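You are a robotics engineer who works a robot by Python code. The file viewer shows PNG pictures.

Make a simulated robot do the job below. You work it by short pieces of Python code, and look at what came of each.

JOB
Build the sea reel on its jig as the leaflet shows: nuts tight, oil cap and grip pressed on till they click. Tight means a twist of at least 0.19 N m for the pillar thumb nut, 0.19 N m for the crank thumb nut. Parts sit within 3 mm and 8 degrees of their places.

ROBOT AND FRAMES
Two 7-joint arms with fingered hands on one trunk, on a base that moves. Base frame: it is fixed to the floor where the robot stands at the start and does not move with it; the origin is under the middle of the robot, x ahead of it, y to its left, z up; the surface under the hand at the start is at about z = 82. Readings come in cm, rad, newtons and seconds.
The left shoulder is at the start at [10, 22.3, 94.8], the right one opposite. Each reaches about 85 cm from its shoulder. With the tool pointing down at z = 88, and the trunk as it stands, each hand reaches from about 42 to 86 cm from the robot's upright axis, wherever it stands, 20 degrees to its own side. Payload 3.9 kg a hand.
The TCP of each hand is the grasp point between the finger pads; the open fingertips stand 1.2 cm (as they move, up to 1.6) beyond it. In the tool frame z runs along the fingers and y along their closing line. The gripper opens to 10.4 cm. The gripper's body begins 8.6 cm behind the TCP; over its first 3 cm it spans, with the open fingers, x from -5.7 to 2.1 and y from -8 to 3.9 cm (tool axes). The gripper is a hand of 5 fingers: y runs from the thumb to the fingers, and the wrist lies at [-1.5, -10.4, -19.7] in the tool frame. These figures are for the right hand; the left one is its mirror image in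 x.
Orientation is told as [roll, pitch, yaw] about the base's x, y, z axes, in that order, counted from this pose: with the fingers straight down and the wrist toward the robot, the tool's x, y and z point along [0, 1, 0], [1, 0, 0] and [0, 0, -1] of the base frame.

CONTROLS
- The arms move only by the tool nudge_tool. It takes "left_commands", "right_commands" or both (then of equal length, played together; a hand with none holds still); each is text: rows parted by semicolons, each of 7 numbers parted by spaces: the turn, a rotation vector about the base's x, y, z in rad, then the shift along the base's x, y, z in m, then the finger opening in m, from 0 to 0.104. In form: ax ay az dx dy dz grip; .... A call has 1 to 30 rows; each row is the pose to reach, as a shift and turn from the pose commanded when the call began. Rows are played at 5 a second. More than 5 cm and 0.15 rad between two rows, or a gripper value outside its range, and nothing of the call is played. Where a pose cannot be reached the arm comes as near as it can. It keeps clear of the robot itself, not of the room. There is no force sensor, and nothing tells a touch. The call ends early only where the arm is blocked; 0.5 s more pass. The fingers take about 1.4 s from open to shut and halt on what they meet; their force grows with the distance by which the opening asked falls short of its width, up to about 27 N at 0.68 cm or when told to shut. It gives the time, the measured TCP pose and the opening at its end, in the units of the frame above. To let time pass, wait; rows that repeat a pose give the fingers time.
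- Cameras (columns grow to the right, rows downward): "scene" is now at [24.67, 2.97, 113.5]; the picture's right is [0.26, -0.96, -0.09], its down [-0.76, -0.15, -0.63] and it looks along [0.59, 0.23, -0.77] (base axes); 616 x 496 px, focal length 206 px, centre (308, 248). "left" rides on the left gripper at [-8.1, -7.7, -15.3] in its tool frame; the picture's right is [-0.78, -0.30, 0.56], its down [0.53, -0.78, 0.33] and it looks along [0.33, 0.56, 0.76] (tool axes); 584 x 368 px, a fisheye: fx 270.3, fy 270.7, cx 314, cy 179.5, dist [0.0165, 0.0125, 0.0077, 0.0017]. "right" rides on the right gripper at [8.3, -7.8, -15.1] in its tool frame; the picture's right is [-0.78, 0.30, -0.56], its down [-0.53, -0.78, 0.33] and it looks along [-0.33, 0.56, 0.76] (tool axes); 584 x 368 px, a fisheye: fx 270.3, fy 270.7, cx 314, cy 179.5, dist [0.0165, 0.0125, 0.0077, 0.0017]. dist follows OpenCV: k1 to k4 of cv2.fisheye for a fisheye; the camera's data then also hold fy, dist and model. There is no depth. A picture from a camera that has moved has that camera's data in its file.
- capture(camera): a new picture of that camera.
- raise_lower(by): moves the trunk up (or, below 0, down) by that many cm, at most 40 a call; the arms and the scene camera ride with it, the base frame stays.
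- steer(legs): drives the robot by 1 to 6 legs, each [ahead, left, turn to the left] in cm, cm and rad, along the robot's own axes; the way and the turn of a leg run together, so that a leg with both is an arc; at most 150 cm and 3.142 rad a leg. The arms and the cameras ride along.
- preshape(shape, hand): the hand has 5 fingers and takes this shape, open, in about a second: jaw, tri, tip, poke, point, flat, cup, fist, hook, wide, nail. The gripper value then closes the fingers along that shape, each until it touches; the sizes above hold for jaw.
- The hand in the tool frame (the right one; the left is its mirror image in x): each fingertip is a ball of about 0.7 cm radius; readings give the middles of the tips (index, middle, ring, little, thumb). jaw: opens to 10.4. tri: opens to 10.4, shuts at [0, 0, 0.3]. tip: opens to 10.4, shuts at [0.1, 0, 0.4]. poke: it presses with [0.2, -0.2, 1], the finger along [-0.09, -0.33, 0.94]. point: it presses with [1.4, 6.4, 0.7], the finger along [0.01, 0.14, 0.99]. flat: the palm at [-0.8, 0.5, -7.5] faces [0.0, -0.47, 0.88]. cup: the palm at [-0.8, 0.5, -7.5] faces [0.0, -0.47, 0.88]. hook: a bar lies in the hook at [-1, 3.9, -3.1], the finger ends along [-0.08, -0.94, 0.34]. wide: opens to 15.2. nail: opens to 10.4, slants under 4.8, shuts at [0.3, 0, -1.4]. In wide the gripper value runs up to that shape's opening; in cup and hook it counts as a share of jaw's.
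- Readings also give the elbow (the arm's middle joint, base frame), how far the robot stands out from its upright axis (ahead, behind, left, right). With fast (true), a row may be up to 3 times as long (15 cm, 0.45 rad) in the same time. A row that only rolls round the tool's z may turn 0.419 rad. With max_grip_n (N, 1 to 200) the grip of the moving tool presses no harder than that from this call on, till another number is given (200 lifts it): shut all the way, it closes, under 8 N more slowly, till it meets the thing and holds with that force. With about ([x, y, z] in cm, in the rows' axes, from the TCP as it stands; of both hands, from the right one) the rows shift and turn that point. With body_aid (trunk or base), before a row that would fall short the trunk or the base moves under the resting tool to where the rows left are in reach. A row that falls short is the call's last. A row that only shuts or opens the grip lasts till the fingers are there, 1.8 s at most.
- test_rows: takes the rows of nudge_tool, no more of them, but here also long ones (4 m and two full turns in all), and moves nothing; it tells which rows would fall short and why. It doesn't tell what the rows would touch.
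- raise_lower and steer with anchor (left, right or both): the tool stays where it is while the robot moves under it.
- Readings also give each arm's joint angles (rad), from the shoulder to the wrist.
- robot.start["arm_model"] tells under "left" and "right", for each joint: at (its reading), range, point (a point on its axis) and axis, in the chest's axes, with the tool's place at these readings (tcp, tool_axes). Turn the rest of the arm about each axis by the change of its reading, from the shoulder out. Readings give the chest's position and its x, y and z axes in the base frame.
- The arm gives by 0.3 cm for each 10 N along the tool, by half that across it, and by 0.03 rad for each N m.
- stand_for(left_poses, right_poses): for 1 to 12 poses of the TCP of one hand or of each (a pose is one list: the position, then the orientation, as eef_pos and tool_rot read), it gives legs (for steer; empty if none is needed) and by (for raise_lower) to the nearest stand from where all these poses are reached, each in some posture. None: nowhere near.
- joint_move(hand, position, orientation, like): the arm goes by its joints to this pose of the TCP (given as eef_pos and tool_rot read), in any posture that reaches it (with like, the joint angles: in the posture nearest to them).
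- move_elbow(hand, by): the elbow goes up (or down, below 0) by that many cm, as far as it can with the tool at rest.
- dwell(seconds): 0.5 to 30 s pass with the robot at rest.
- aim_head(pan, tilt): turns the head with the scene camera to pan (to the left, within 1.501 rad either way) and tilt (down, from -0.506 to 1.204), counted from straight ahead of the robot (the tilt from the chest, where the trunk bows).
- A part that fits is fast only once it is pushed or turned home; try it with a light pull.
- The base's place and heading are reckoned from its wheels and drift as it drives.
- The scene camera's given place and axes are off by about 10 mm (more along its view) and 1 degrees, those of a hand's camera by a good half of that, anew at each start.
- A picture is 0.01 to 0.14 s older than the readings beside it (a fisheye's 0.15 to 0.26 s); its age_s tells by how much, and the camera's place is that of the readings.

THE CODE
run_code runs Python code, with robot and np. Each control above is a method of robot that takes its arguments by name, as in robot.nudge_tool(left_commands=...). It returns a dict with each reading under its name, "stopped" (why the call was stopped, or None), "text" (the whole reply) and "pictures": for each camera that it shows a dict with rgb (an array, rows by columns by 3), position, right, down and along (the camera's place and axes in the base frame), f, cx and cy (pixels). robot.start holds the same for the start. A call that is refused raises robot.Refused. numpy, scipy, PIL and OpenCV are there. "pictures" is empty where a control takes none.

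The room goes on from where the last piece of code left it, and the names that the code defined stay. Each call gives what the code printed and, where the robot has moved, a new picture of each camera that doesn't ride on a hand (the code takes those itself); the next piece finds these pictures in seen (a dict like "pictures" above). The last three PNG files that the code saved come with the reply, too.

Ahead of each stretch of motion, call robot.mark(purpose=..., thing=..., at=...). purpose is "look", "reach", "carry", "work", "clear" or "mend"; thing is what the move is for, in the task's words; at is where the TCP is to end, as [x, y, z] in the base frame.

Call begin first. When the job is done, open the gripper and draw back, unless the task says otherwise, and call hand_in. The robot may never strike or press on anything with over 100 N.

Request:
begin()

```text
The code runs in /workdir/runs/start0.
time_s: 0.0
left_eef_pos: [41.58, 42.14, 113.31]
left_tool_rot: [0.0, 0.001, 0.0]
left_finger_gap: 10.35
left_shape: jaw
left_fingertips: [[-0.54, 5.91, 0.27], [1.04, 5.83, 0.48], [2.89, 6.02, -0.05], [4.36, 5.67, -1.91], [0.01, -5.87, 0.3]]
left_joint angles: [2.862, 1.168, -1.431, 1.515, 1.682, -2.012, 0.38]
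left_elbow: [18.1, 51.58, 107.06]
right_eef_pos: [43.41, -3.92, 112.58]
right_tool_rot: [-0.002, 0.001, 0.0]
right_finger_gap: 10.4
right_shape: jaw
right_fingertips: [[0.6, 5.82, 0.31], [-1.07, 5.9, 0.4], [-2.84, 5.91, 0.01], [-4.35, 5.73, -1.89], [0.02, -5.82, 0.21]]
right_joint angles: [2.613, 0.337, -1.152, 1.592, -1.484, 2.011, -1.852]
right_elbow: [33.13, -31.53, 116.22]
trunk travel left (down, up): [-8.9, 30.2]
robot x, y, heading: [0.01, 0.31, -0.001]
stands out: [51.1, 44.9, 58.2, 38.6]
chest position: [6.29, 0.05, 96.09]
chest axes: [[0.9481, -0.0005, -0.3179], [0.0, 1.0, -0.0016], [0.3179, 0.0016, 0.9481]]
head pan, tilt: [0.278, 0.572]
at 0 s; pictures: scene
```

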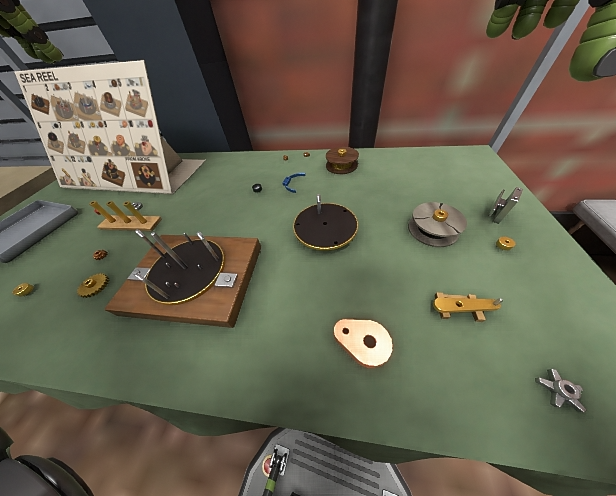

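```python
import numpy as np, cv2, json
from PIL import Image
print(robot.start.keys())
print({k:v for k,v in robot.start.items() if k not in ('pictures','text')})
P={}
for c in ['scene','left','right']:
    r=robot.capture(camera=c)
    p=r['pictures'][c]
    P[c]=p
    print(c,{k:v for k,v in p.items() if k!='rgb'})
    Image.fromarray(p['rgb']).resize((p['rgb'].shape[1]*2,p['rgb'].shape[0]*2),Image.LANCZOS).save(f'{c}.png')
```

```text
dict_keys(['stopped', 'text', 'time_s', 'left_eef_pos', 'left_tool_rot', 'left_finger_gap', 'left_shape', 'left_fingertips', 'left_joint angles', 'left_elbow', 'right_eef_pos', 'right_tool_rot', 'right_finger_gap', 'right_shape', 'right_fingertips', 'right_joint angles', 'right_elbow', 'trunk travel left (down, up)', 'robot x, y, heading', 'stands out', 'chest position', 'chest axes', 'head pan, tilt', 'pictures', 'arm_model'])
{'stopped': None, 'time_s': 0.0, 'left_eef_pos': [41.58, 42.14, 113.31], 'left_tool_rot': [0.0, 0.001, 0.0], 'left_finger_gap': 10.35, 'left_shape': 'jaw', 'left_fingertips': [[-0.54, 5.91, 0.27], [1.04, 5.83, 0.48], [2.89, 6.02, -0.05], [4.36, 5.67, -1.91], [0.01, -5.87, 0.3]], 'left_joint angles': [2.862, 1.168, -1.431, 1.515, 1.682, -2.012, 0.38], 'left_elbow': [18.1, 51.58, 107.06], 'right_eef_pos': [43.41, -3.92, 112.58], 'right_tool_rot': [-0.002, 0.001, 0.0], 'right_finger_gap': 10.4, 'right_shape': 'jaw', 'right_fingertips': [[0.6, 5.82, 0.31], [-1.07, 5.9, 0.4], [-2.84, 5.91, 0.01], [-4.35, 5.73, -1.89], [0.02, -5.82, 0.21]], 'right_joint angles': [2.613, 0.337, -1.152, 1.592, -1.484, 2.011, -1.852], 'right_elbow': [33.13, -31.53, 116.22], 'trunk travel left (down, up)': [-8.9, 30.2], 'robot x, y, heading': [0.01, 0.31, -0.001], 'stands out': [51.1, 44.9, 58.2, 38.6], 'chest position': [6.29, 0.05, 96.09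], 'chest axes': [[0.9481, -0.0005, -0.3179], [0.0, 1.0, -0.0016], [0.3179, 0.0016, 0.9481]], 'head pan, tilt': [0.278, 0.572], 'arm_model': {'left': {'at': [2.86234, 1.16815, -1.43169, 1.51425, 1.68162, -2.01236, 0.37961], 'range': [[-1.15192, 2.96706], [-0.40143, 2.56563], [-2.56563, 2.56563], [0.03491, 2.51327], [-2.86234, 2.86234], [-2.00713, 2.00713], [-3.00197, 3.00197]], 'point': [[3.78, 15.2, 0.04], [3.78, 22.15, 0.05], [4.83, 31.19, 3.77], [7.51, 51.49, 14.27], [8.89, 50.11, 23.96], [11.4, 43.19, 43.16], [15.94, 43.2, 40.05]], 'axis': [[0.0005, -1.0, -0.0016], [-0.9618, -0.0009, 0.2737], [-0.1068, -0.9195, -0.3783], [0.9875, -0.0536, -0.1485], [-0.1222, 0.3368, -0.9336], [-0.2087, -0.9284, -0.3076], [-0.825, -0.0018, 0.5651]], 'slides': [False, False, False, False, False, False, False], 'tcp': [27.59, 41.73, 27.79], 'tool_axes': [[-0.0008, 1.0, 0.002], [0.9478, 0.0001, 0.3188], [0.3188, 0.0021, -0.9478]]}, 'right': {'at': [2.61328, 0.3372, -1.15174, 1.59157, -1.48283, 2.01132, -1.85214], 'range': [[-1.15192, 2.96706], [-0.40143, 2.56563], [-2.56563, 2.56563], [0.03491, 2.51327], [-2.86234, 2.86234], [-2.00713, 2.00713], [-3.00197, 3.00197]], 'point': [[3.8, -15.51, -0.01], [3.8, -22.46, -0.02], [8.46, -25.72, 8.0], [18.93, -31.61, 27.63], [17.84, -23.84, 33.64], [13.51, -5.99, 42.89], [18.05, -5.98, 39.78]], 'axis': [[0.0005, -1.0, -0.0016], [0.8647, 0.0012, -0.5022], [0.4741, -0.3318, 0.8155], [-0.8573, -0.385, 0.3418], [-0.2104, 0.8679, 0.45], [-0.5433, 0.2789, -0.7918], [0.8249, 0.0018, -0.5653]], 'slides': [False, False, False, False, False, False, False], 'tcp': [29.69, -4.45, 27.52], 'tool_axes': [[-0.0008, 1.0, 0.002], [0.9479, 0.0001, 0.3185], [0.3185, 0.0022, -0.9479]]}}}
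scene {'position': array([ 24.67,   2.97, 113.5 ]), 'right': array([ 0.2591, -0.9621, -0.0853]), 'down': array([-0.7615, -0.1492, -0.6308]), 'along': array([ 0.5941,  0.2284, -0.7712]), 'f': 206.4, 'cx': 308.0, 'cy': 248.0, 'age_s': 0.112}
left {'position': array([ 33.99,  33.98, 128.51]), 'right': array([-0.297 , -0.7765, -0.5557]), 'down': array([-0.7769,  0.5349, -0.3322]), 'along': array([ 0.5553,  0.3331, -0.7621]), 'f': 270.3, 'cx': 314.0, 'cy': 179.5, 'fy': 270.7, 'dist': array([0.0165, 0.0125, 0.0077, 0.0017]), 'model': 'fisheye', 'age_s': 0.207}
right {'position': array([ 35.64,   4.33, 127.59]), 'right': array([ 0.2977, -0.7751,  0.5572]), 'down': array([-0.7775, -0.5357, -0.3296]), 'along': array([ 0.5539, -0.3352, -0.7622]), 'f': 270.3, 'cx': 314.0, 'cy': 179.5, 'fy': 270.7, 'dist': array([0.0165, 0.0125, 0.0077, 0.0017]), 'model': 'fisheye', 'age_s': 0.191}
at 0 s; pictures: scene.png, left.png, right.png
```

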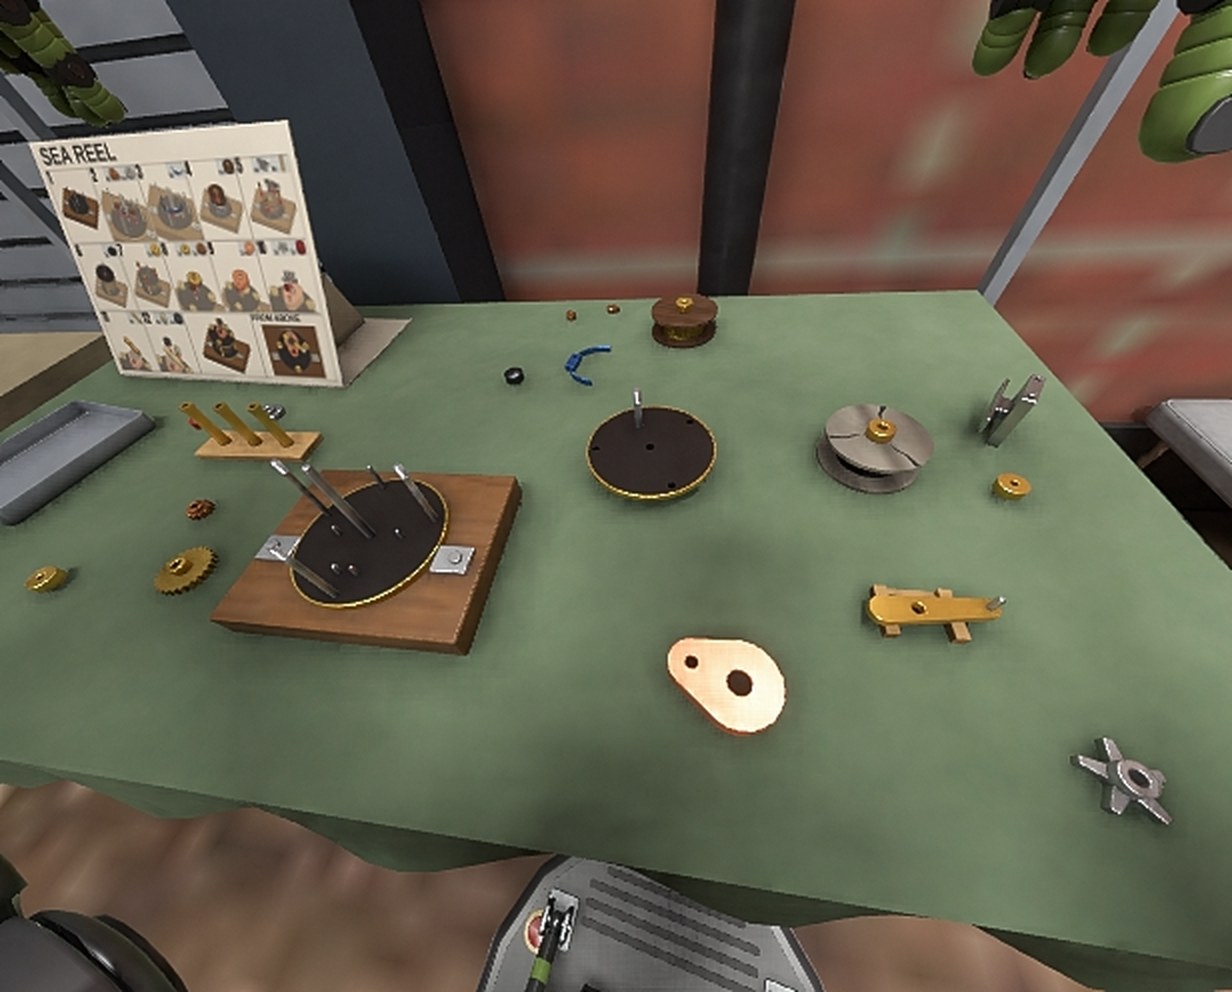

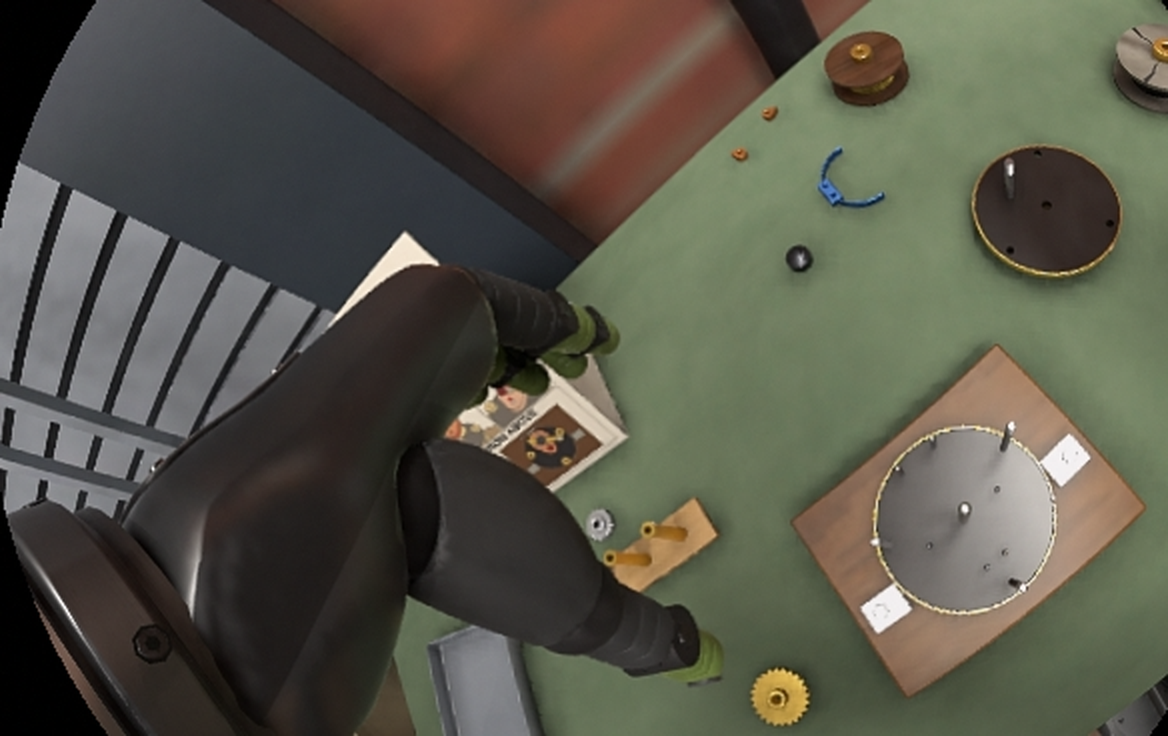

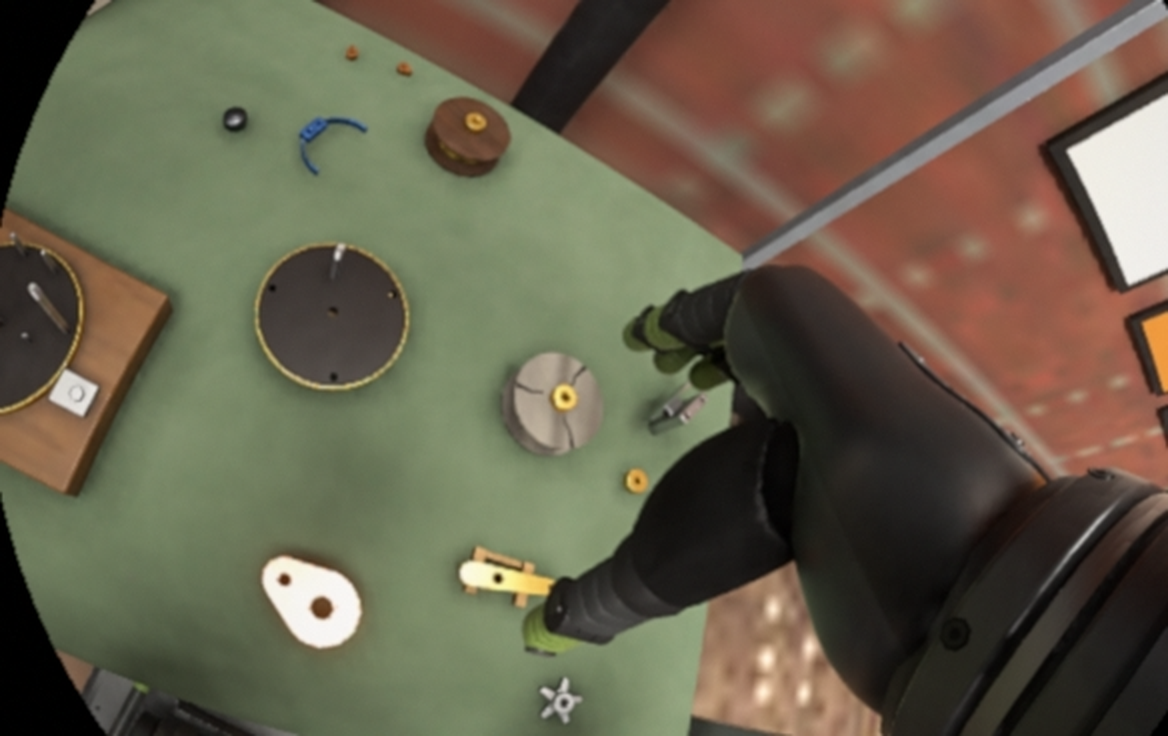

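```python
def crop(p,box,s,name):
    im=Image.fromarray(p['rgb']).crop(box)
    im=im.resize((im.width*s,im.height*s),Image.BICUBIC); im.save(name); return im
def ray(p,u,v):
    if p.get('model')=='fisheye':
        K=np.array([[p['f'],0,p['cx']],[0,p['fy'],p['cy']],[0,0,1.]])
        x=(u-p['cx'])/p['f']; y=(v-p['cy'])/p['fy']
        td=np.hypot(x,y); th=td; k=p['dist']
        for i in range(20):
            th=td/(1+k[0]*th**2+k[1]*th**4+k[2]*th**6+k[3]*th**8)
        d=np.array([x/td*np.sin(th),y/td*np.sin(th),np.cos(th)]) if td>1e-9 else np.array([0,0,1.])
    else:
        d=np.array([(u-p['cx'])/p['f'],(v-p['cy'])/p['f'],1.])
    d=d[0]*np.array(p['right'])+d[1]*np.array(p['down'])+d[2]*np.array(p['along'])
    return d/np.linalg.norm(d)
def onz(p,u,v,z):
    d=ray(p,u,v); o=np.array(p['position']); return o+d*(z-o[2])/d[2]
def proj(p,X):
    X=np.atleast_2d(np.array(X,float))-np.array(p['position'])
    x=X@np.array(p['right']); y=X@np.array(p['down']); z=X@np.array(p['along'])
    if p.get('model')=='fisheye':
        r=np.hypot(x,y); th=np.arctan2(r,z); k=p['dist']
        td=th*(1+k[0]*th**2+k[1]*th**4+k[2]*th**6+k[3]*th**8)
        return np.stack([p['cx']+p['f']*td*x/np.maximum(r,1e-9),p['cy']+p['fy']*td*y/np.maximum(r,1e-9)],1)
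    return np.stack([p['cx']+p['f']*x/z,p['cy']+p['f']*y/z],1)
def tri(obs):
    A=np.zeros((3,3));b=np.zeros(3)
    for p,u,v in obs:
        d=ray(p,u,v);M=np.eye(3)-np.outer(d,d);A+=M;b+=M@np.array(p['position'])
    X=np.linalg.solve(A,b)
    return X,[np.round(proj(p,X)[0]-[u,v],1) for p,u,v in obs]
np.set_printoptions(precision=2,suppress=True,linewidth=150)
crop(P['scene'],(5,50,185,200),7,'a.png')
S=P['scene']
for n,(u,v) in dict(leafBL=(60,187),leafBR=(171,193),jig1=(106,310),jig2=(234,327),plate=(325,228),cam=(369,341),star=(566,389),crank=(460,305),spool2=(437,230),spool=(342,165),foot=(500,218),nut=(506,244),cap=(257,189),spring=(289,182),pawl1=(286,158),pawl2=(307,155),rack=(130,222),gear=(93,286),pin=(100,255),nut2=(23,290),tableFL=(0,381),tableFR=(616,466),farR=(490,145)).items():
    print(n,onz(S,u,v,82))
print(tri([(S,325,223.5),(P['left'],523,102),(P['right'],166.5,155.5)]))
print(tri([(S,286,157.5),(P['left'],369.5,77),(P['right'],175.5,26.5)]))
```

```text
leafBL [57.84 96.27 82.  ]
leafBR [60.7  55.24 82.  ]
jig1 [28.68 43.37 82.  ]
jig2 [31.4  19.53 82.  ]
plate [54.95 10.16 82.  ]
cam [34.22 -0.62 82.  ]
star [ 34.24 -22.93  82.  ]
crank [ 42.62 -13.32  82.  ]
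spool2 [ 58.34 -11.76  82.  ]
spool [80.55 10.67 82.  ]
foot [ 63.93 -23.8   82.  ]
nut [ 56.79 -22.94  82.  ]
cap [66.01 31.1  82.  ]
spring [70.31 23.42 82.  ]
pawl1 [82.78 28.58 82.  ]
pawl2 [85.26 22.41 82.  ]
rack [48.45 57.85 82.  ]
gear [31.93 50.43 82.  ]
pin [38.36 56.15 82.  ]
nut2 [27.95 64.48 82.  ]
tableFL [16.18 49.99 82.  ]
tableFR [ 28.22 -24.51  82.  ]
farR [ 95.93 -29.35  82.  ]
(array([54.04, 10.85, 84.4 ]), [array([-4.6, -1.2]), array([0.4, 1.1]), array([5.4, 2.5])])
(array([83.82, 30.56, 81.47]), [array([-4.5,  0.2]), array([1.6, 0.8]), array([5.6, 0.5])])
at 0 s; pictures: a.png
```

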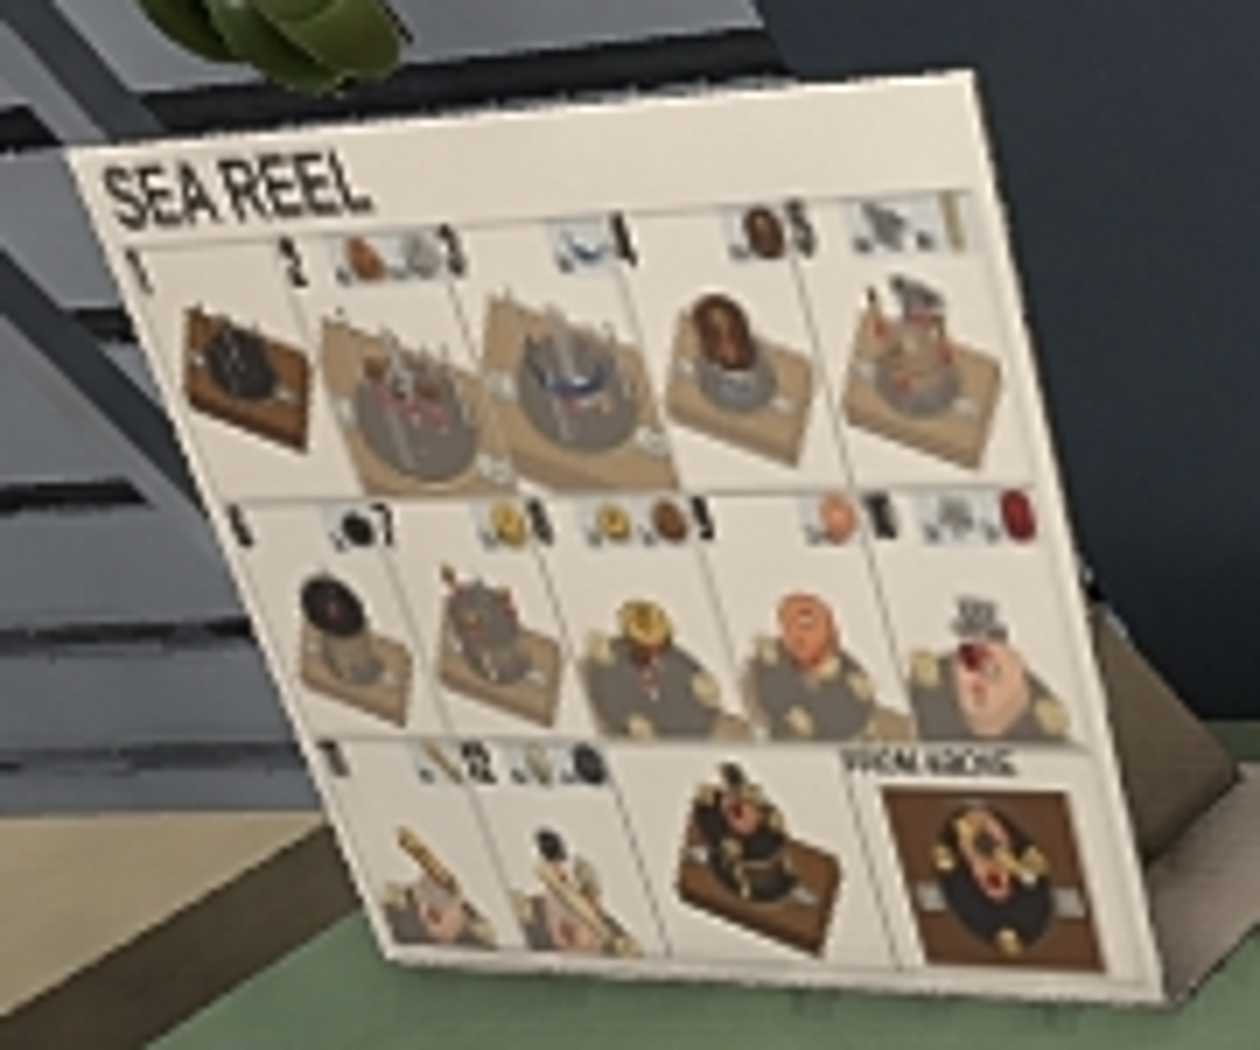

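```python
L=P['left']
print(tri([(S,171,193),(L,313.5,218)]), tri([(S,144,60.5),(L,203,116)]))
ALL=[dict(P['scene'],cam='scene',tag='s0'),dict(P['left'],cam='left',tag='l0'),dict(P['right'],cam='right',tag='r0')]
robot.mark(purpose='look',thing='leaflet and parts',at=[41.58,42.14,113.31])
r=robot.aim_head(pan=1.0,tilt=0.45)
print(r['text'])
S1=robot.capture(camera='scene')['pictures']['scene']
ALL.append(dict(S1,cam='scene',tag='s1'))
crop(S1,(0,0,616,496),2,'a.png')
```

```text
(array([61.55, 58.2 , 80.23]), [array([-2.7,  2.4]), array([-0.2, -4.6])]) (array([ 80.33,  61.84, 106.36]), [array([-1.1,  2.3]), array([-0.5, -2.9])])
time_s: 1.5
left_eef_pos: [41.57, 42.1, 113.33]
left_tool_rot: [0.0, 0.001, 0.0]
left_finger_gap: 10.35
left_shape: jaw
left_fingertips: [[-0.54, 5.91, 0.27], [1.04, 5.83, 0.48], [2.89, 6.02, -0.05], [4.36, 5.67, -1.91], [0.01, -5.87, 0.3]]
left_joint angles: [2.862, 1.168, -1.431, 1.513, 1.682, -2.014, 0.38]
left_elbow: [18.1, 51.58, 107.06]
right_eef_pos: [43.41, -3.9, 112.59]
right_tool_rot: [-0.002, 0.001, 0.0]
right_finger_gap: 10.4
right_shape: jaw
right_fingertips: [[0.6, 5.82, 0.31], [-1.07, 5.9, 0.4], [-2.84, 5.91, 0.01], [-4.35, 5.73, -1.89], [0.02, -5.82, 0.21]]
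right_joint angles: [2.613, 0.337, -1.152, 1.59, -1.482, 2.012, -1.854]
right_elbow: [33.11, -31.52, 116.27]
trunk travel left (down, up): [-8.9, 30.2]
robot x, y, heading: [0.01, 0.31, -0.001]
stands out: [51.1, 44.9, 58.2, 38.5]
chest position: [6.29, 0.05, 96.09]
chest axes: [[0.9481, -0.0005, -0.3179], [0.0, 1.0, -0.0017], [0.3179, 0.0016, 0.9481]]
head pan, tilt: [0.998, 0.45]
at 1 s; pictures: scene, a.png
```

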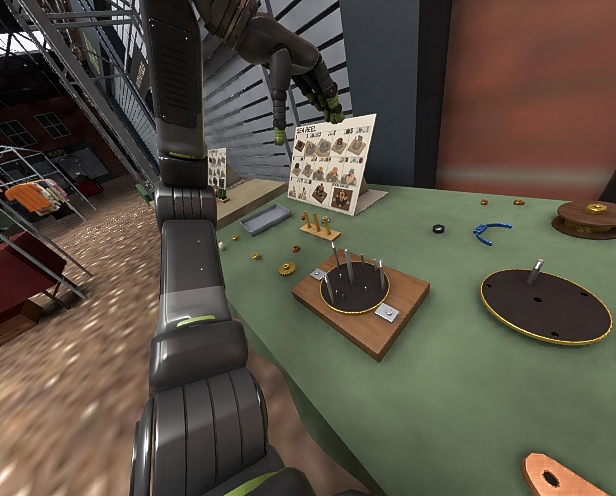

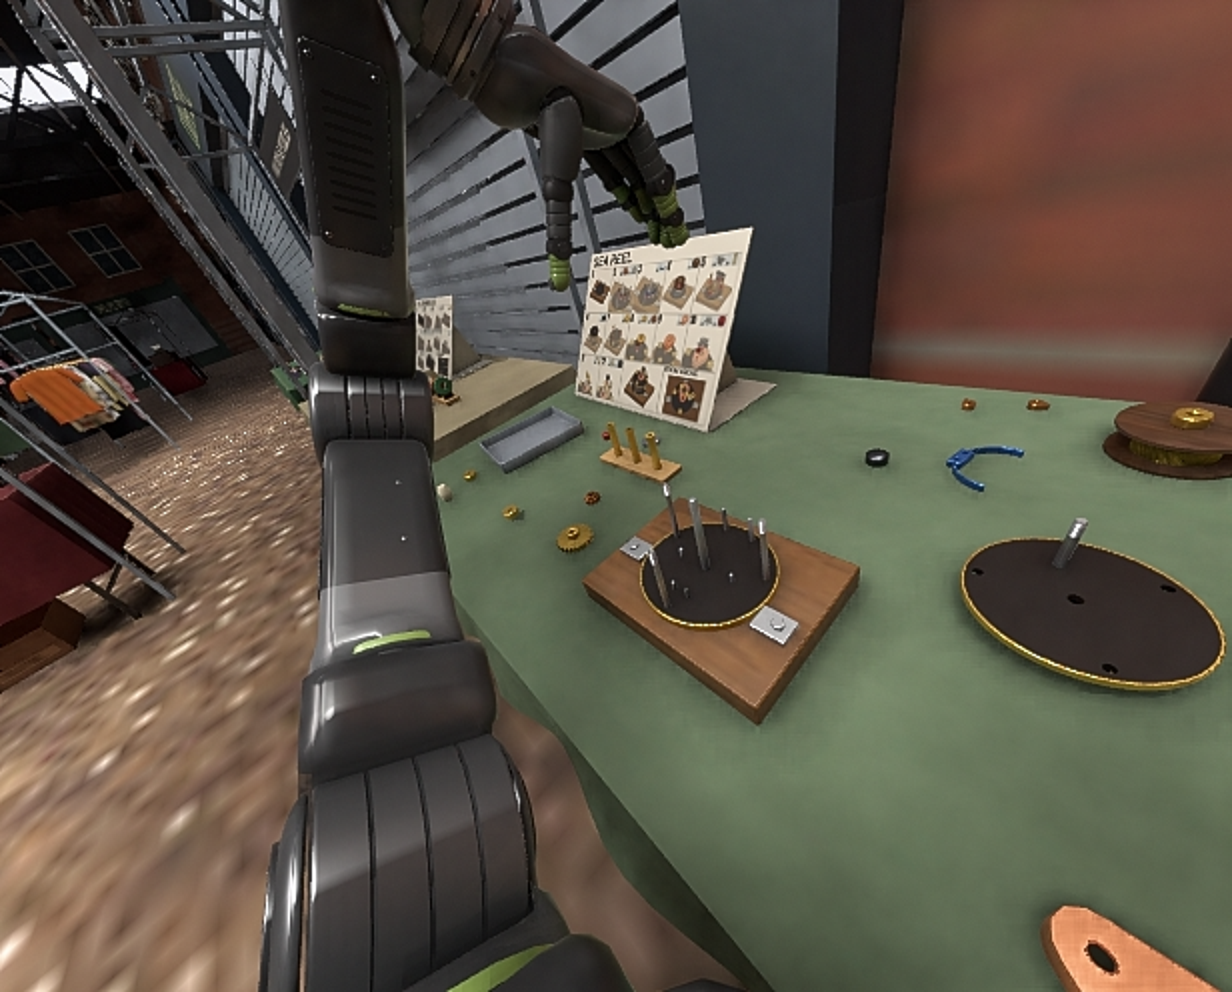

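```python
from scipy.spatial.transform import Rotation as Rot
from scipy.optimize import least_squares
AM=robot.start['arm_model']
R0=np.array([[0,1,0],[1,0,0],[0,0,-1.]]).T  # columns = tool axes in base
def rpy2R(rpy): return Rot.from_euler('xyz',rpy).as_matrix()@R0
def R2rpy(R): return Rot.from_matrix(R@R0.T).as_euler('xyz')
def rotm(ax,a):
    x,y,z=ax; c=np.cos(a); s=np.sin(a); C=1-c
    return np.array([[c+x*x*C,x*y*C-z*s,x*z*C+y*s],[y*x*C+z*s,c+y*y*C,y*z*C-x*s],[z*x*C-y*s,z*y*C+x*s,c+z*z*C]])
MOD={}
for h in ('left','right'):
    m=AM[h]; ax=np.array(m['axis']); ax/=np.linalg.norm(ax,axis=1)[:,None]
    U,_,Vt=np.linalg.svd(np.array(m['tool_axes']).T)
    MOD[h]=dict(at=np.array(m['at']),rng=np.array(m['range']),pt=np.array(m['point']),ax=ax,tcp=np.array(m['tcp']),R=U@Vt)
def fk(h,q,chest,full=False):
    m=MOD[h]; R=chest[1].copy(); t=chest[0].copy(); pts=[];axs=[]
    for i in range(7):
        pts.append(R@m['pt'][i]+t); axs.append(R@m['ax'][i])
        Ri=rotm(m['ax'][i],q[i]-m['at'][i]); ti=m['pt'][i]-Ri@m['pt'][i]
        t=t+R@ti; R=R@Ri
    if full: return R@m['tcp']+t,R@m['R'],np.array(pts),np.array(axs)
    return R@m['tcp']+t,R@m['R']
def chest_of(r): return (np.array(r['chest position'],float),np.array(r['chest axes'],float).T)
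def ik(h,p,R,chest,q0,it=60,margin=0.03):
    q=np.array(q0,float); lo=MOD[h]['rng'][:,0]+margin; hi=MOD[h]['rng'][:,1]-margin
    q=np.clip(q,lo,hi)
    for k in range(it):
        pp,RR,pts,axs=fk(h,q,chest,True)
        e=np.r_[(np.array(p)-pp),20*Rot.from_matrix(R@RR.T).as_rotvec()]
        if np.linalg.norm(e)<0.01: break
        J=np.vstack([np.cross(axs,pp-pts).T,20*axs.T])
        free=np.ones(7,bool)
        for _ in range(3):
            Jf=J*free
            dq=Jf.T@np.linalg.solve(Jf@Jf.T+1.0*np.eye(6),e)
            bad=((q<=lo+1e-9)&(dq<0))|((q>=hi-1e-9)&(dq>0))
            if not bad.any(): break
            free&=~bad
        dq*=min(1,0.4/max(1e-9,np.abs(dq).max()))
        q=np.clip(q+dq,lo,hi)
    return q,np.linalg.norm(e)
ch=chest_of(r)
for h in ('left','right'):
    p_,R_,pts,axs=fk(h,r[h+'_joint angles'],ch,True); print(p_,R2rpy(R_),r[h+'_eef_pos']); print(pts)
for n,(u,v) in dict(leafBL=(287.5,196.5),leafBR=(354,215),grip=(222,248),nutA=(235,239),nutB=(256,257),gear=(287.5,270),pinion=(296,249.5),red=(303,219),ratch=(326,222),rack=(321,233),tray=(266,220),e1=(228,298),e2=(385,495),farL=(290,181)).items():
    print(n,onz(S1,u,v,81.5))
print(robot.stand_for(left_poses=[[40,32,85,0,0,0],[27,80,82,0,0,0.8],[85,25,82,0,0,0]]))
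print(robot.stand_for(right_poses=[[40,32,85,0,0,0],[34,-23,82,0,0,0],[85,25,82,0,0,0]]))
crop(S1,(205,180,445,370),5,'a.png')
```

```text
[ 41.26  41.83 113.6 ] [-0.  0.  0.] [41.57, 42.1, 113.33]
[[  9.89  15.25  94.9 ]
 [  9.89  22.2   94.9 ]
 [ 12.07  31.24  98.08]
 [ 17.95  51.56 107.15]
 [ 22.34  50.2  115.9 ]
 [ 30.82  43.33 133.33]
 [ 34.13  43.33 128.93]]
[ 43.2   -4.39 112.74] [-0.  0.  0.] [43.41, -3.9, 112.59]
[[  9.89 -15.46  94.9 ]
 [  9.89 -22.41  94.9 ]
 [ 16.86 -25.66 101.03]
 [ 33.03 -31.52 116.32]
 [ 33.92 -23.74 122.35]
 [ 32.78  -5.88 132.48]
 [ 36.09  -5.88 128.09]]
leafBL [58.03 98.28 81.5 ]
leafBR [61.11 56.54 81.5 ]
grip [20.59 82.99 81.5 ]
nutA [26.24 84.44 81.5 ]
nutB [27.7  65.48 81.5 ]
gear [31.71 51.55 81.5 ]
pinion [38.1  57.46 81.5 ]
red [49.84 71.5  81.5 ]
ratch [53.15 61.74 81.5 ]
rack [48.   57.83 81.5 ]
tray [40.67 86.25 81.5 ]
e1 [15.49 55.3  81.5 ]
e2 [21.44 11.52 81.5 ]
farL [ 70.6  117.54  81.5 ]
{'stopped': None, 'text': 'legs: [[22.5, 7.5, 0.0]]\nby: 30.0', 'legs': [[22.5, 7.5, 0.0]], 'by': 30.0, 'pictures': {}}
{'stopped': None, 'text': 'legs: [[0.0, 7.5, 0.0], [0.0, 0.0, 1.047]]\nby: 0.0', 'legs': [[0.0, 7.5, 0.0], [0.0, 0.0, 1.047]], 'by': 0.0, 'pictures': {}}
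at 1 s; pictures: scene, a.png
```

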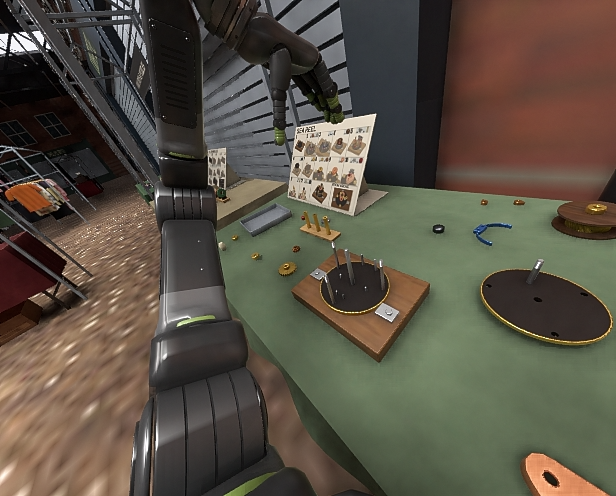

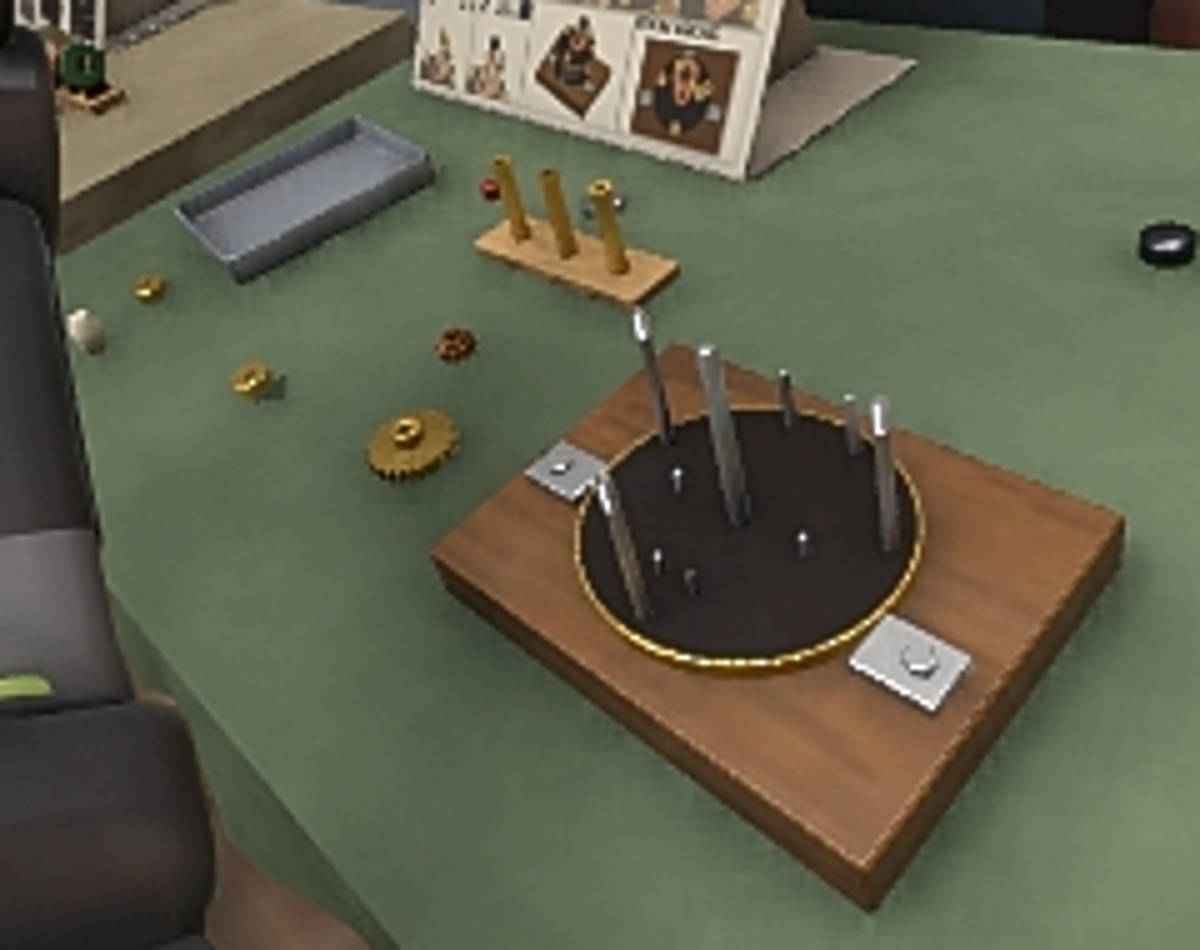

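```python
def Rz(a): return rotm([0,0,1],a)
def Ry(a): return rotm([0,1,0],a)
def Rx(a): return rotm([1,0,0],a)
QN={'left':np.array([1.5,0.8,-1.0,1.5,1.2,-1.0,0.4]),'right':np.array([1.5,0.8,-1.0,1.5,-1.2,1.0,-0.4])}
def yawrange(h,p,chest,q0=None):
    q0=np.array(robot.start[h+'_joint angles']) if q0 is None else q0
    out=[]
    for y in np.radians(np.arange(-180,181,15)):
        best=9
        for s in (q0,QN[h]):
            q,e=ik(h,p,rpy2R([0,0,y]),chest,s,it=40,margin=0.08)
            best=min(best,e)
            if e<0.05: break
        out.append('#' if best<0.05 else '.')
    return ''.join(out)
import time
t=time.time()
for dz,pit,cx in [(0,0.323,6.3),(15,0.16,3),(30,0,0)]:
    chest=(np.array([cx,0,96+dz]),Ry(pit))
    for p in [(42,0,86),(50,0,86),(58,0,86),(50,0,95),(82,-10,82),(55,-55,82),(30,-50,82)]:
        print(dz,p,yawrange('right',p,chest))
print(time.time()-t)
```

```text
0 (42, 0, 86) #########################
0 (50, 0, 86) #########################
0 (58, 0, 86) ......##########.######..
0 (50, 0, 95) ......##################.
0 (82, -10, 82) ............#............
0 (55, -55, 82) ...#########...###.......
0 (30, -50, 82) #....##...##...##########
15 (42, 0, 86) #########################
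15 (50, 0, 86) #########################
15 (58, 0, 86) ......################...
15 (50, 0, 95) #########################
15 (82, -10, 82) .........................
15 (55, -55, 82) ..##########....#........
15 (30, -50, 82) #########################
30 (42, 0, 86) #########################
30 (50, 0, 86) .....##################..
30 (58, 0, 86) ........############.....
30 (50, 0, 95) ##.######################
30 (82, -10, 82) .........................
30 (55, -55, 82) .....#######.............
30 (30, -50, 82) ########....#############
11.134120464324951
at 1 s; pictures: none, as the robot has not moved
```

```python
robot.mark(purpose='look',thing='leaflet',at=[31,72,113])
r=robot.steer(legs=[[-1.9,23.6,0.157]])
print(r['text'])
r=robot.aim_head(pan=0.0,tilt=0.55)
def snap(cam,tag):
    rr=robot.capture(camera=cam)
    p=dict(rr['pictures'][cam]); p['cam']=cam; p['tag']=tag; p['st']=ST
    ALL.append(p); PIC[tag]=p
    return p
PIC={p['tag']:p for p in ALL}
for p in ALL: p['st']=robot.start
ST=r
def show(p,name,s=2,box=None):
    h,w=p['rgb'].shape[:2]
    return crop(p,box or (0,0,w,h),s,name)
show(snap('scene','s2'),'a.png');show(snap('left','l1'),'b.png');show(snap('right','r1'),'c.png')
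print(robot.capture(camera='left').keys())
```

```text
time_s: 4.0
left_eef_pos: [30.43, 71.89, 113.37]
left_tool_rot: [-0.001, 0.002, 0.165]
left_finger_gap: 10.35
left_shape: jaw
left_fingertips: [[-0.54, 5.91, 0.27], [1.04, 5.83, 0.48], [2.89, 6.02, -0.05], [4.36, 5.67, -1.91], [0.01, -5.87, 0.3]]
left_joint angles: [2.862, 1.168, -1.431, 1.513, 1.682, -2.014, 0.382]
left_elbow: [5.29, 77.71, 107.24]
right_eef_pos: [39.79, 26.76, 112.55]
right_tool_rot: [0.0, 0.001, 0.165]
right_finger_gap: 10.4
right_shape: jaw
right_fingertips: [[0.6, 5.82, 0.31], [-1.07, 5.9, 0.4], [-2.84, 5.91, 0.01], [-4.35, 5.73, -1.89], [0.02, -5.82, 0.21]]
right_joint angles: [2.613, 0.337, -1.152, 1.59, -1.482, 2.012, -1.854]
right_elbow: [34.14, -1.84, 116.3]
trunk travel left (down, up): [-9.0, 30.2]
robot x, y, heading: [-3.55, 23.61, 0.166]
stands out: [51.1, 44.9, 58.1, 38.6]
chest position: [2.36, 24.91, 96.01]
chest axes: [[0.9356, 0.1538, -0.3179], [-0.1627, 0.9867, -0.0013], [0.3135, 0.0529, 0.9481]]
head pan, tilt: [0.998, 0.45]
dict_keys(['stopped', 'text', 'taken', 'pictures'])
at 6 s; pictures: scene, a.png, b.png, c.png
```

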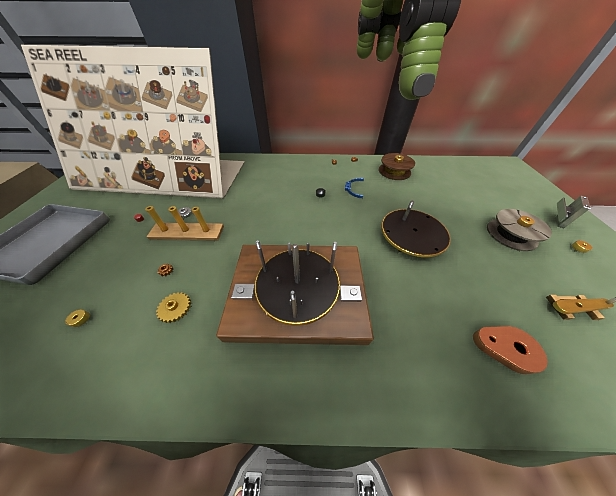

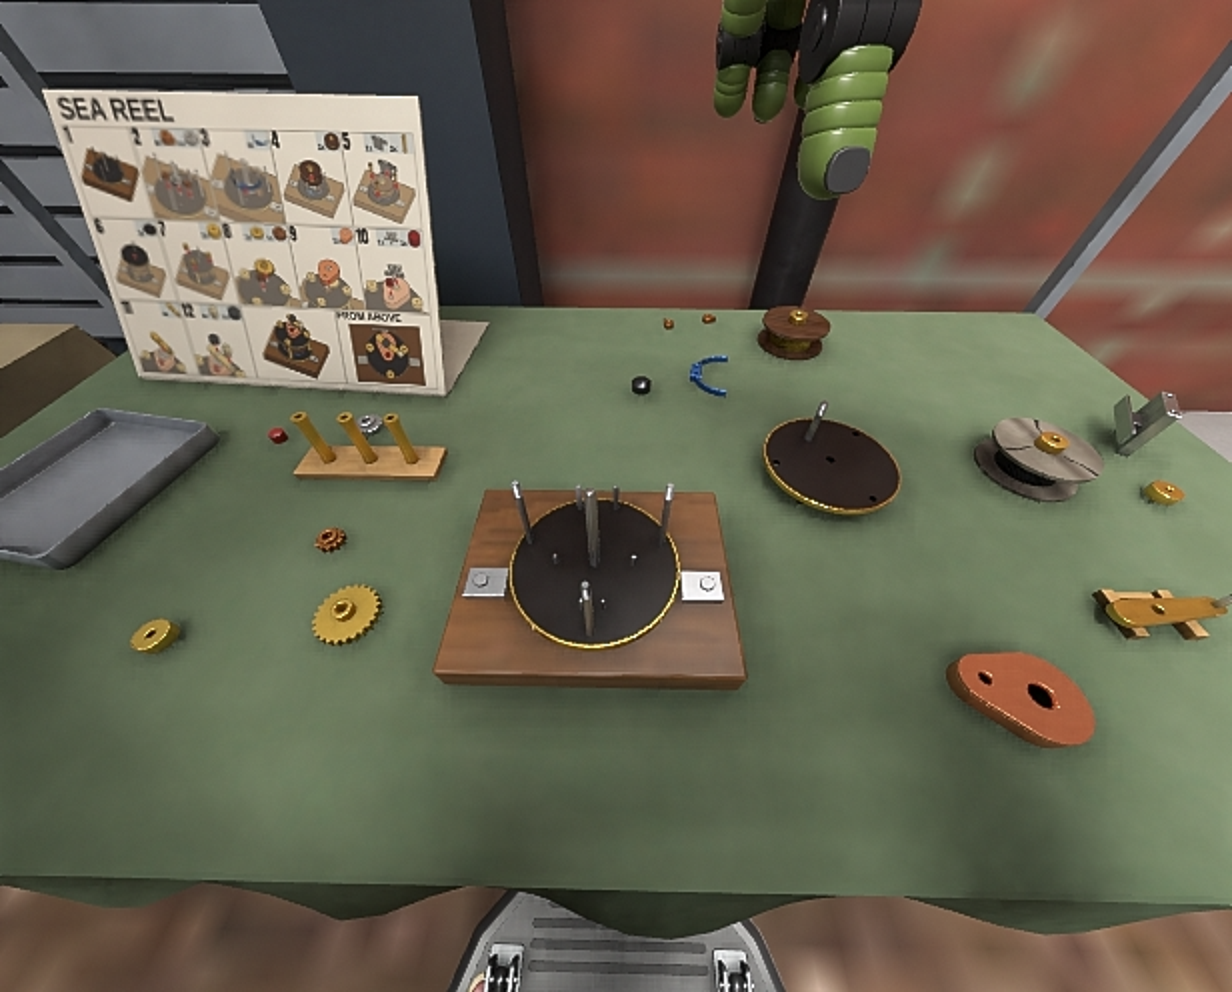

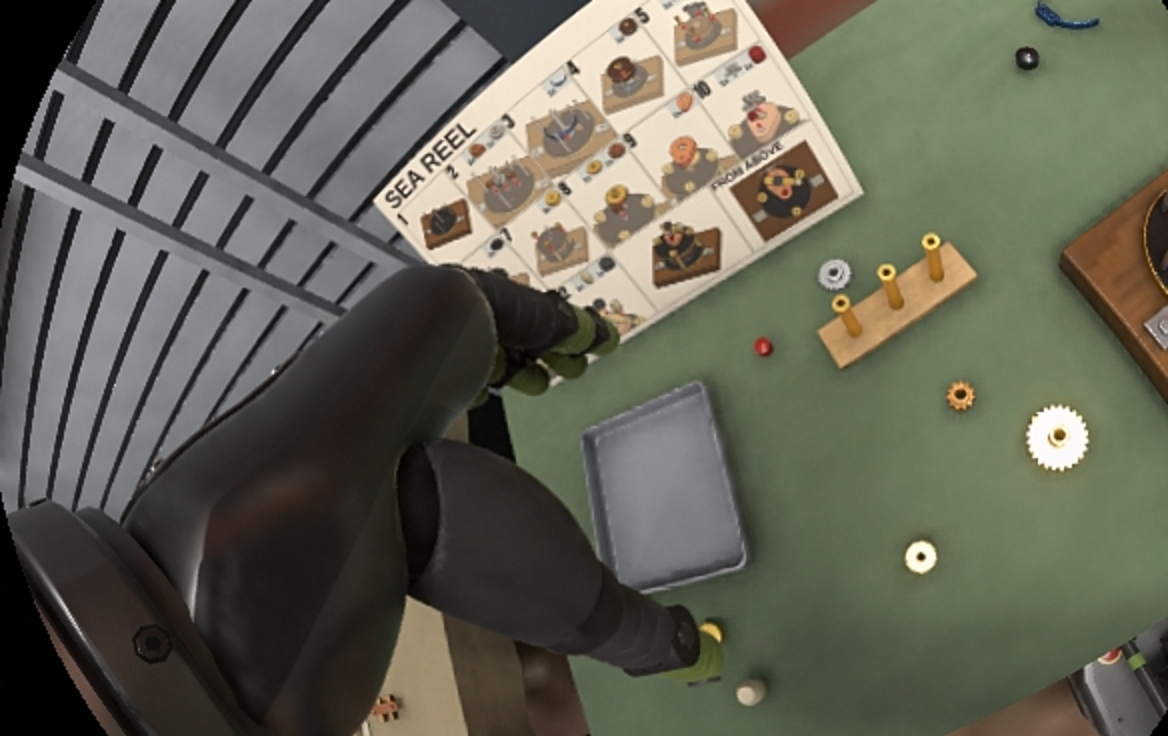

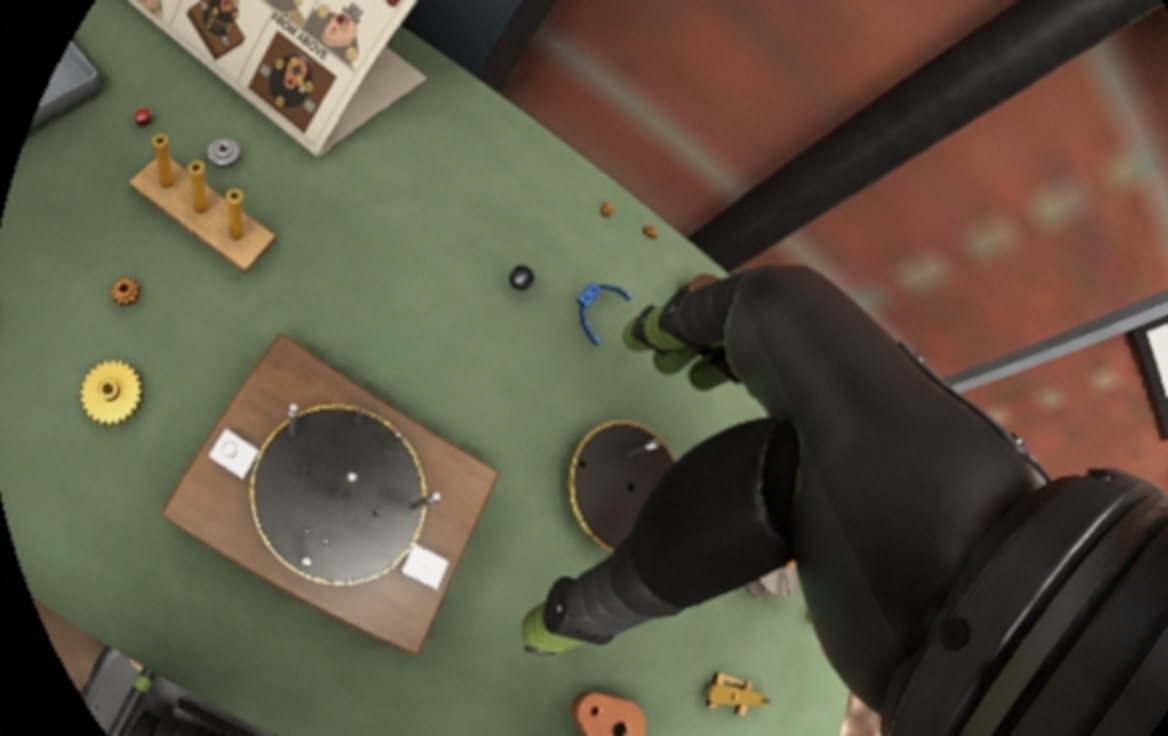

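```python
CMD={}
def pose(h,st=None):
    st=st or ST
    return np.array(st[h+'_eef_pos'],float),rpy2R(st[h+'_tool_rot'])
GRIP={'left':10.4,'right':10.4}
def sync(hs=('left','right')):
    for h in hs: CMD[h]=pose(h)
sync()
def rv(R): return Rot.from_matrix(R).as_rotvec()
def ex(v): return Rot.from_rotvec(v).as_matrix()
def densify(h,wps,blend):
    # wps: list of (pos,R,grip); returns dense list with rounded corners
    P_=[CMD[h][0]];R_=[CMD[h][1]];G_=[GRIP[h]]
    for w in wps:
        P_.append(np.array(w[0],float) if w[0] is not None else P_[-1]);R_.append(w[1] if len(w)>1 and w[1] is not None else R_[-1]);G_.append(w[2] if len(w)>2 and w[2] is not None else G_[-1])
    pts=[];Rs=[];gs=[]
    for i in range(len(P_)-1):
        d=rv(R_[i+1]@R_[i].T); n=max(2,int(max(np.linalg.norm(P_[i+1]-P_[i])/0.1,np.linalg.norm(d)/0.0033)))
        for k in range(n):
            s=k/n; pts.append(P_[i]+s*(P_[i+1]-P_[i])); Rs.append(ex(s*d)@R_[i]); gs.append(G_[i]+s*(G_[i+1]-G_[i]))
    pts.append(P_[-1]);Rs.append(R_[-1]);gs.append(G_[-1])
    pts=np.array(pts)
    if blend>0 and len(P_)>2:
        w=int(blend/0.1); out=pts.copy(); cs=np.vstack([np.zeros(3),np.cumsum(pts,0)])
        for i in range(len(pts)):
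            k=min(w,i,len(pts)-1-i); out[i]=(cs[i+k+1]-cs[i-k])/(2*k+1)
        pts=out
    return pts,Rs,np.array(gs)
def plan(h,wps,v=4.0,w=0.135,blend=3.0,n=None,ease=True):
    pts,Rs,gs=densify(h,wps,blend)
    ds=np.array([max(np.linalg.norm(pts[i+1]-pts[i])/v,np.linalg.norm(rv(Rs[i+1]@Rs[i].T))/w,1e-6) for i in range(len(pts)-1)])
    s=np.r_[0,np.cumsum(ds)]; T=s[-1]
    need=max(1,int(np.ceil(T+(1.2 if ease and T>2 else 0)-1e-6)))
    n=max(n or 0,need)
    wt=np.ones(n)
    if ease and T>2 and n>=4: wt[0]=0.65; wt[-1]=0.4; wt[-2]=0.8
    cs=np.cumsum(wt)/wt.sum()*T
    out=[]
    for c in cs:
        f=np.interp(c,s,np.arange(len(s))); i=min(int(f),len(s)-2); a=f-i
        out.append((pts[i]*(1-a)+pts[i+1]*a,ex(a*rv(Rs[i+1]@Rs[i].T))@Rs[i],gs[i]*(1-a)+gs[i+1]*a))
    out[-1]=(pts[-1],Rs[-1],gs[-1])
    return out
def rows(h,seq):
    p0,R0_=CMD[h]
    return '; '.join(' '.join(f'{x:.5f}' for x in np.r_[rv(R@R0_.T),(p-p0)/100,g/100]) for p,R,g in seq)
LOG=[]
def play(seqs,quiet=False,**kw):
    global ST
    n=max(len(s) for s in seqs.values())
    seqs={h:s+[s[-1]]*(n-len(s)) for h,s in seqs.items()}
    for a in range(0,n,30):
        part={h:s[a:a+30] for h,s in seqs.items()}
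        r=robot.nudge_tool(**{h+'_commands':rows(h,s) for h,s in part.items()},**kw)
        ST=r
        for h,s in part.items():
            CMD[h]=(s[-1][0].copy(),s[-1][1].copy()); GRIP[h]=s[-1][2]
        extra=[l for l in r['text'].split('\n') if l.split(':')[0] not in r and l.strip()]
        if extra: print('TEXT:',extra)
        if r['stopped']:
            print('STOPPED',r['stopped']); sync(list(part)); break
    for h in seqs:
        p,R=pose(h); LOG.append((ST['time_s'],h,CMD[h],(p,R),ST[h+'_finger_gap']))
        if not quiet: print(f"{h} t={ST['time_s']} pos",p,'err',p-CMD[h][0],'rerr',np.round(np.degrees(rv(R@CMD[h][1].T)),2),'gap',ST[h+'_finger_gap'])
    return ST
def go(h,wps,v=4.0,w=0.135,blend=3.0,n=None,quiet=False,**kw):
    return play({h:plan(h,wps,v,w,blend,n)},quiet=quiet,**kw)
def go2(wl,wr,v=4.0,w=0.135,blend=3.0,**kw):
    n=max(len(plan('left',wl,v,w,blend)),len(plan('right',wr,v,w,blend)))
    return play({'left':plan('left',wl,v,w,blend,n),'right':plan('right',wr,v,w,blend,n)},**kw)
def test(h,wps,v=4.0,w=0.135,blend=3.0):
    s=plan(h,wps,v,w,blend)
    if len(s)>30: s=[s[int(i)] for i in np.linspace(0,len(s)-1,30)]
    return robot.test_rows(**{h+'_commands':rows(h,s)})['text']
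# nominal camera mounts
CAMT={}
for h,tag in (('left','l1'),('right','r1')):
    p,R=pose(h); c=PIC[tag]
    Rc=np.array([c['right'],c['down'],c['along']]).T
    U,_,Vt=np.linalg.svd(R.T@Rc)
    CAMT[h]=(R.T@(c['position']-p),U@Vt); print(CAMT[h])
s2,l1,r1=PIC['s2'],PIC['l1'],PIC['r1']
BR,e=tri([(s2,222.5,196),(l1,431,95.5),(r1,158.5,76.5)]);print(BR,e)
TL,e=tri([(s2,22,45),(l1,186,100)]);print(TL,e)
BL,e=tri([(s2,70,188),(l1,274,193)]);print(BL,e)
print(tri([(s2,295.5,246),(r1,175.5,238)]))
```

```text
(array([ -8.17,  -7.7 , -15.19]), array([[-0.78,  0.54,  0.33],
       [-0.3 , -0.78,  0.56],
       [ 0.56,  0.33,  0.76]]))
(array([  8.37,  -7.87, -15.08]), array([[-0.78, -0.53, -0.34],
       [ 0.3 , -0.78,  0.55],
       [-0.56,  0.33,  0.76]]))
[59.7  57.18 82.38] [array([-5.4,  0.5]), array([0.6, 0.6]), array([6. , 1.4])]
[ 77.73 106.82 106.49] [array([-0.4,  2.2]), array([-0.5, -1.9])]
[ 58.74 101.98  79.64] [array([-2.6,  2.8]), array([-0.4, -3.7])]
(array([36.72, 33.06, 94.3 ]), [array([-8.2,  1.1]), array([7.7, 3.2])])
at 6 s; pictures: none, as the robot has not moved
```

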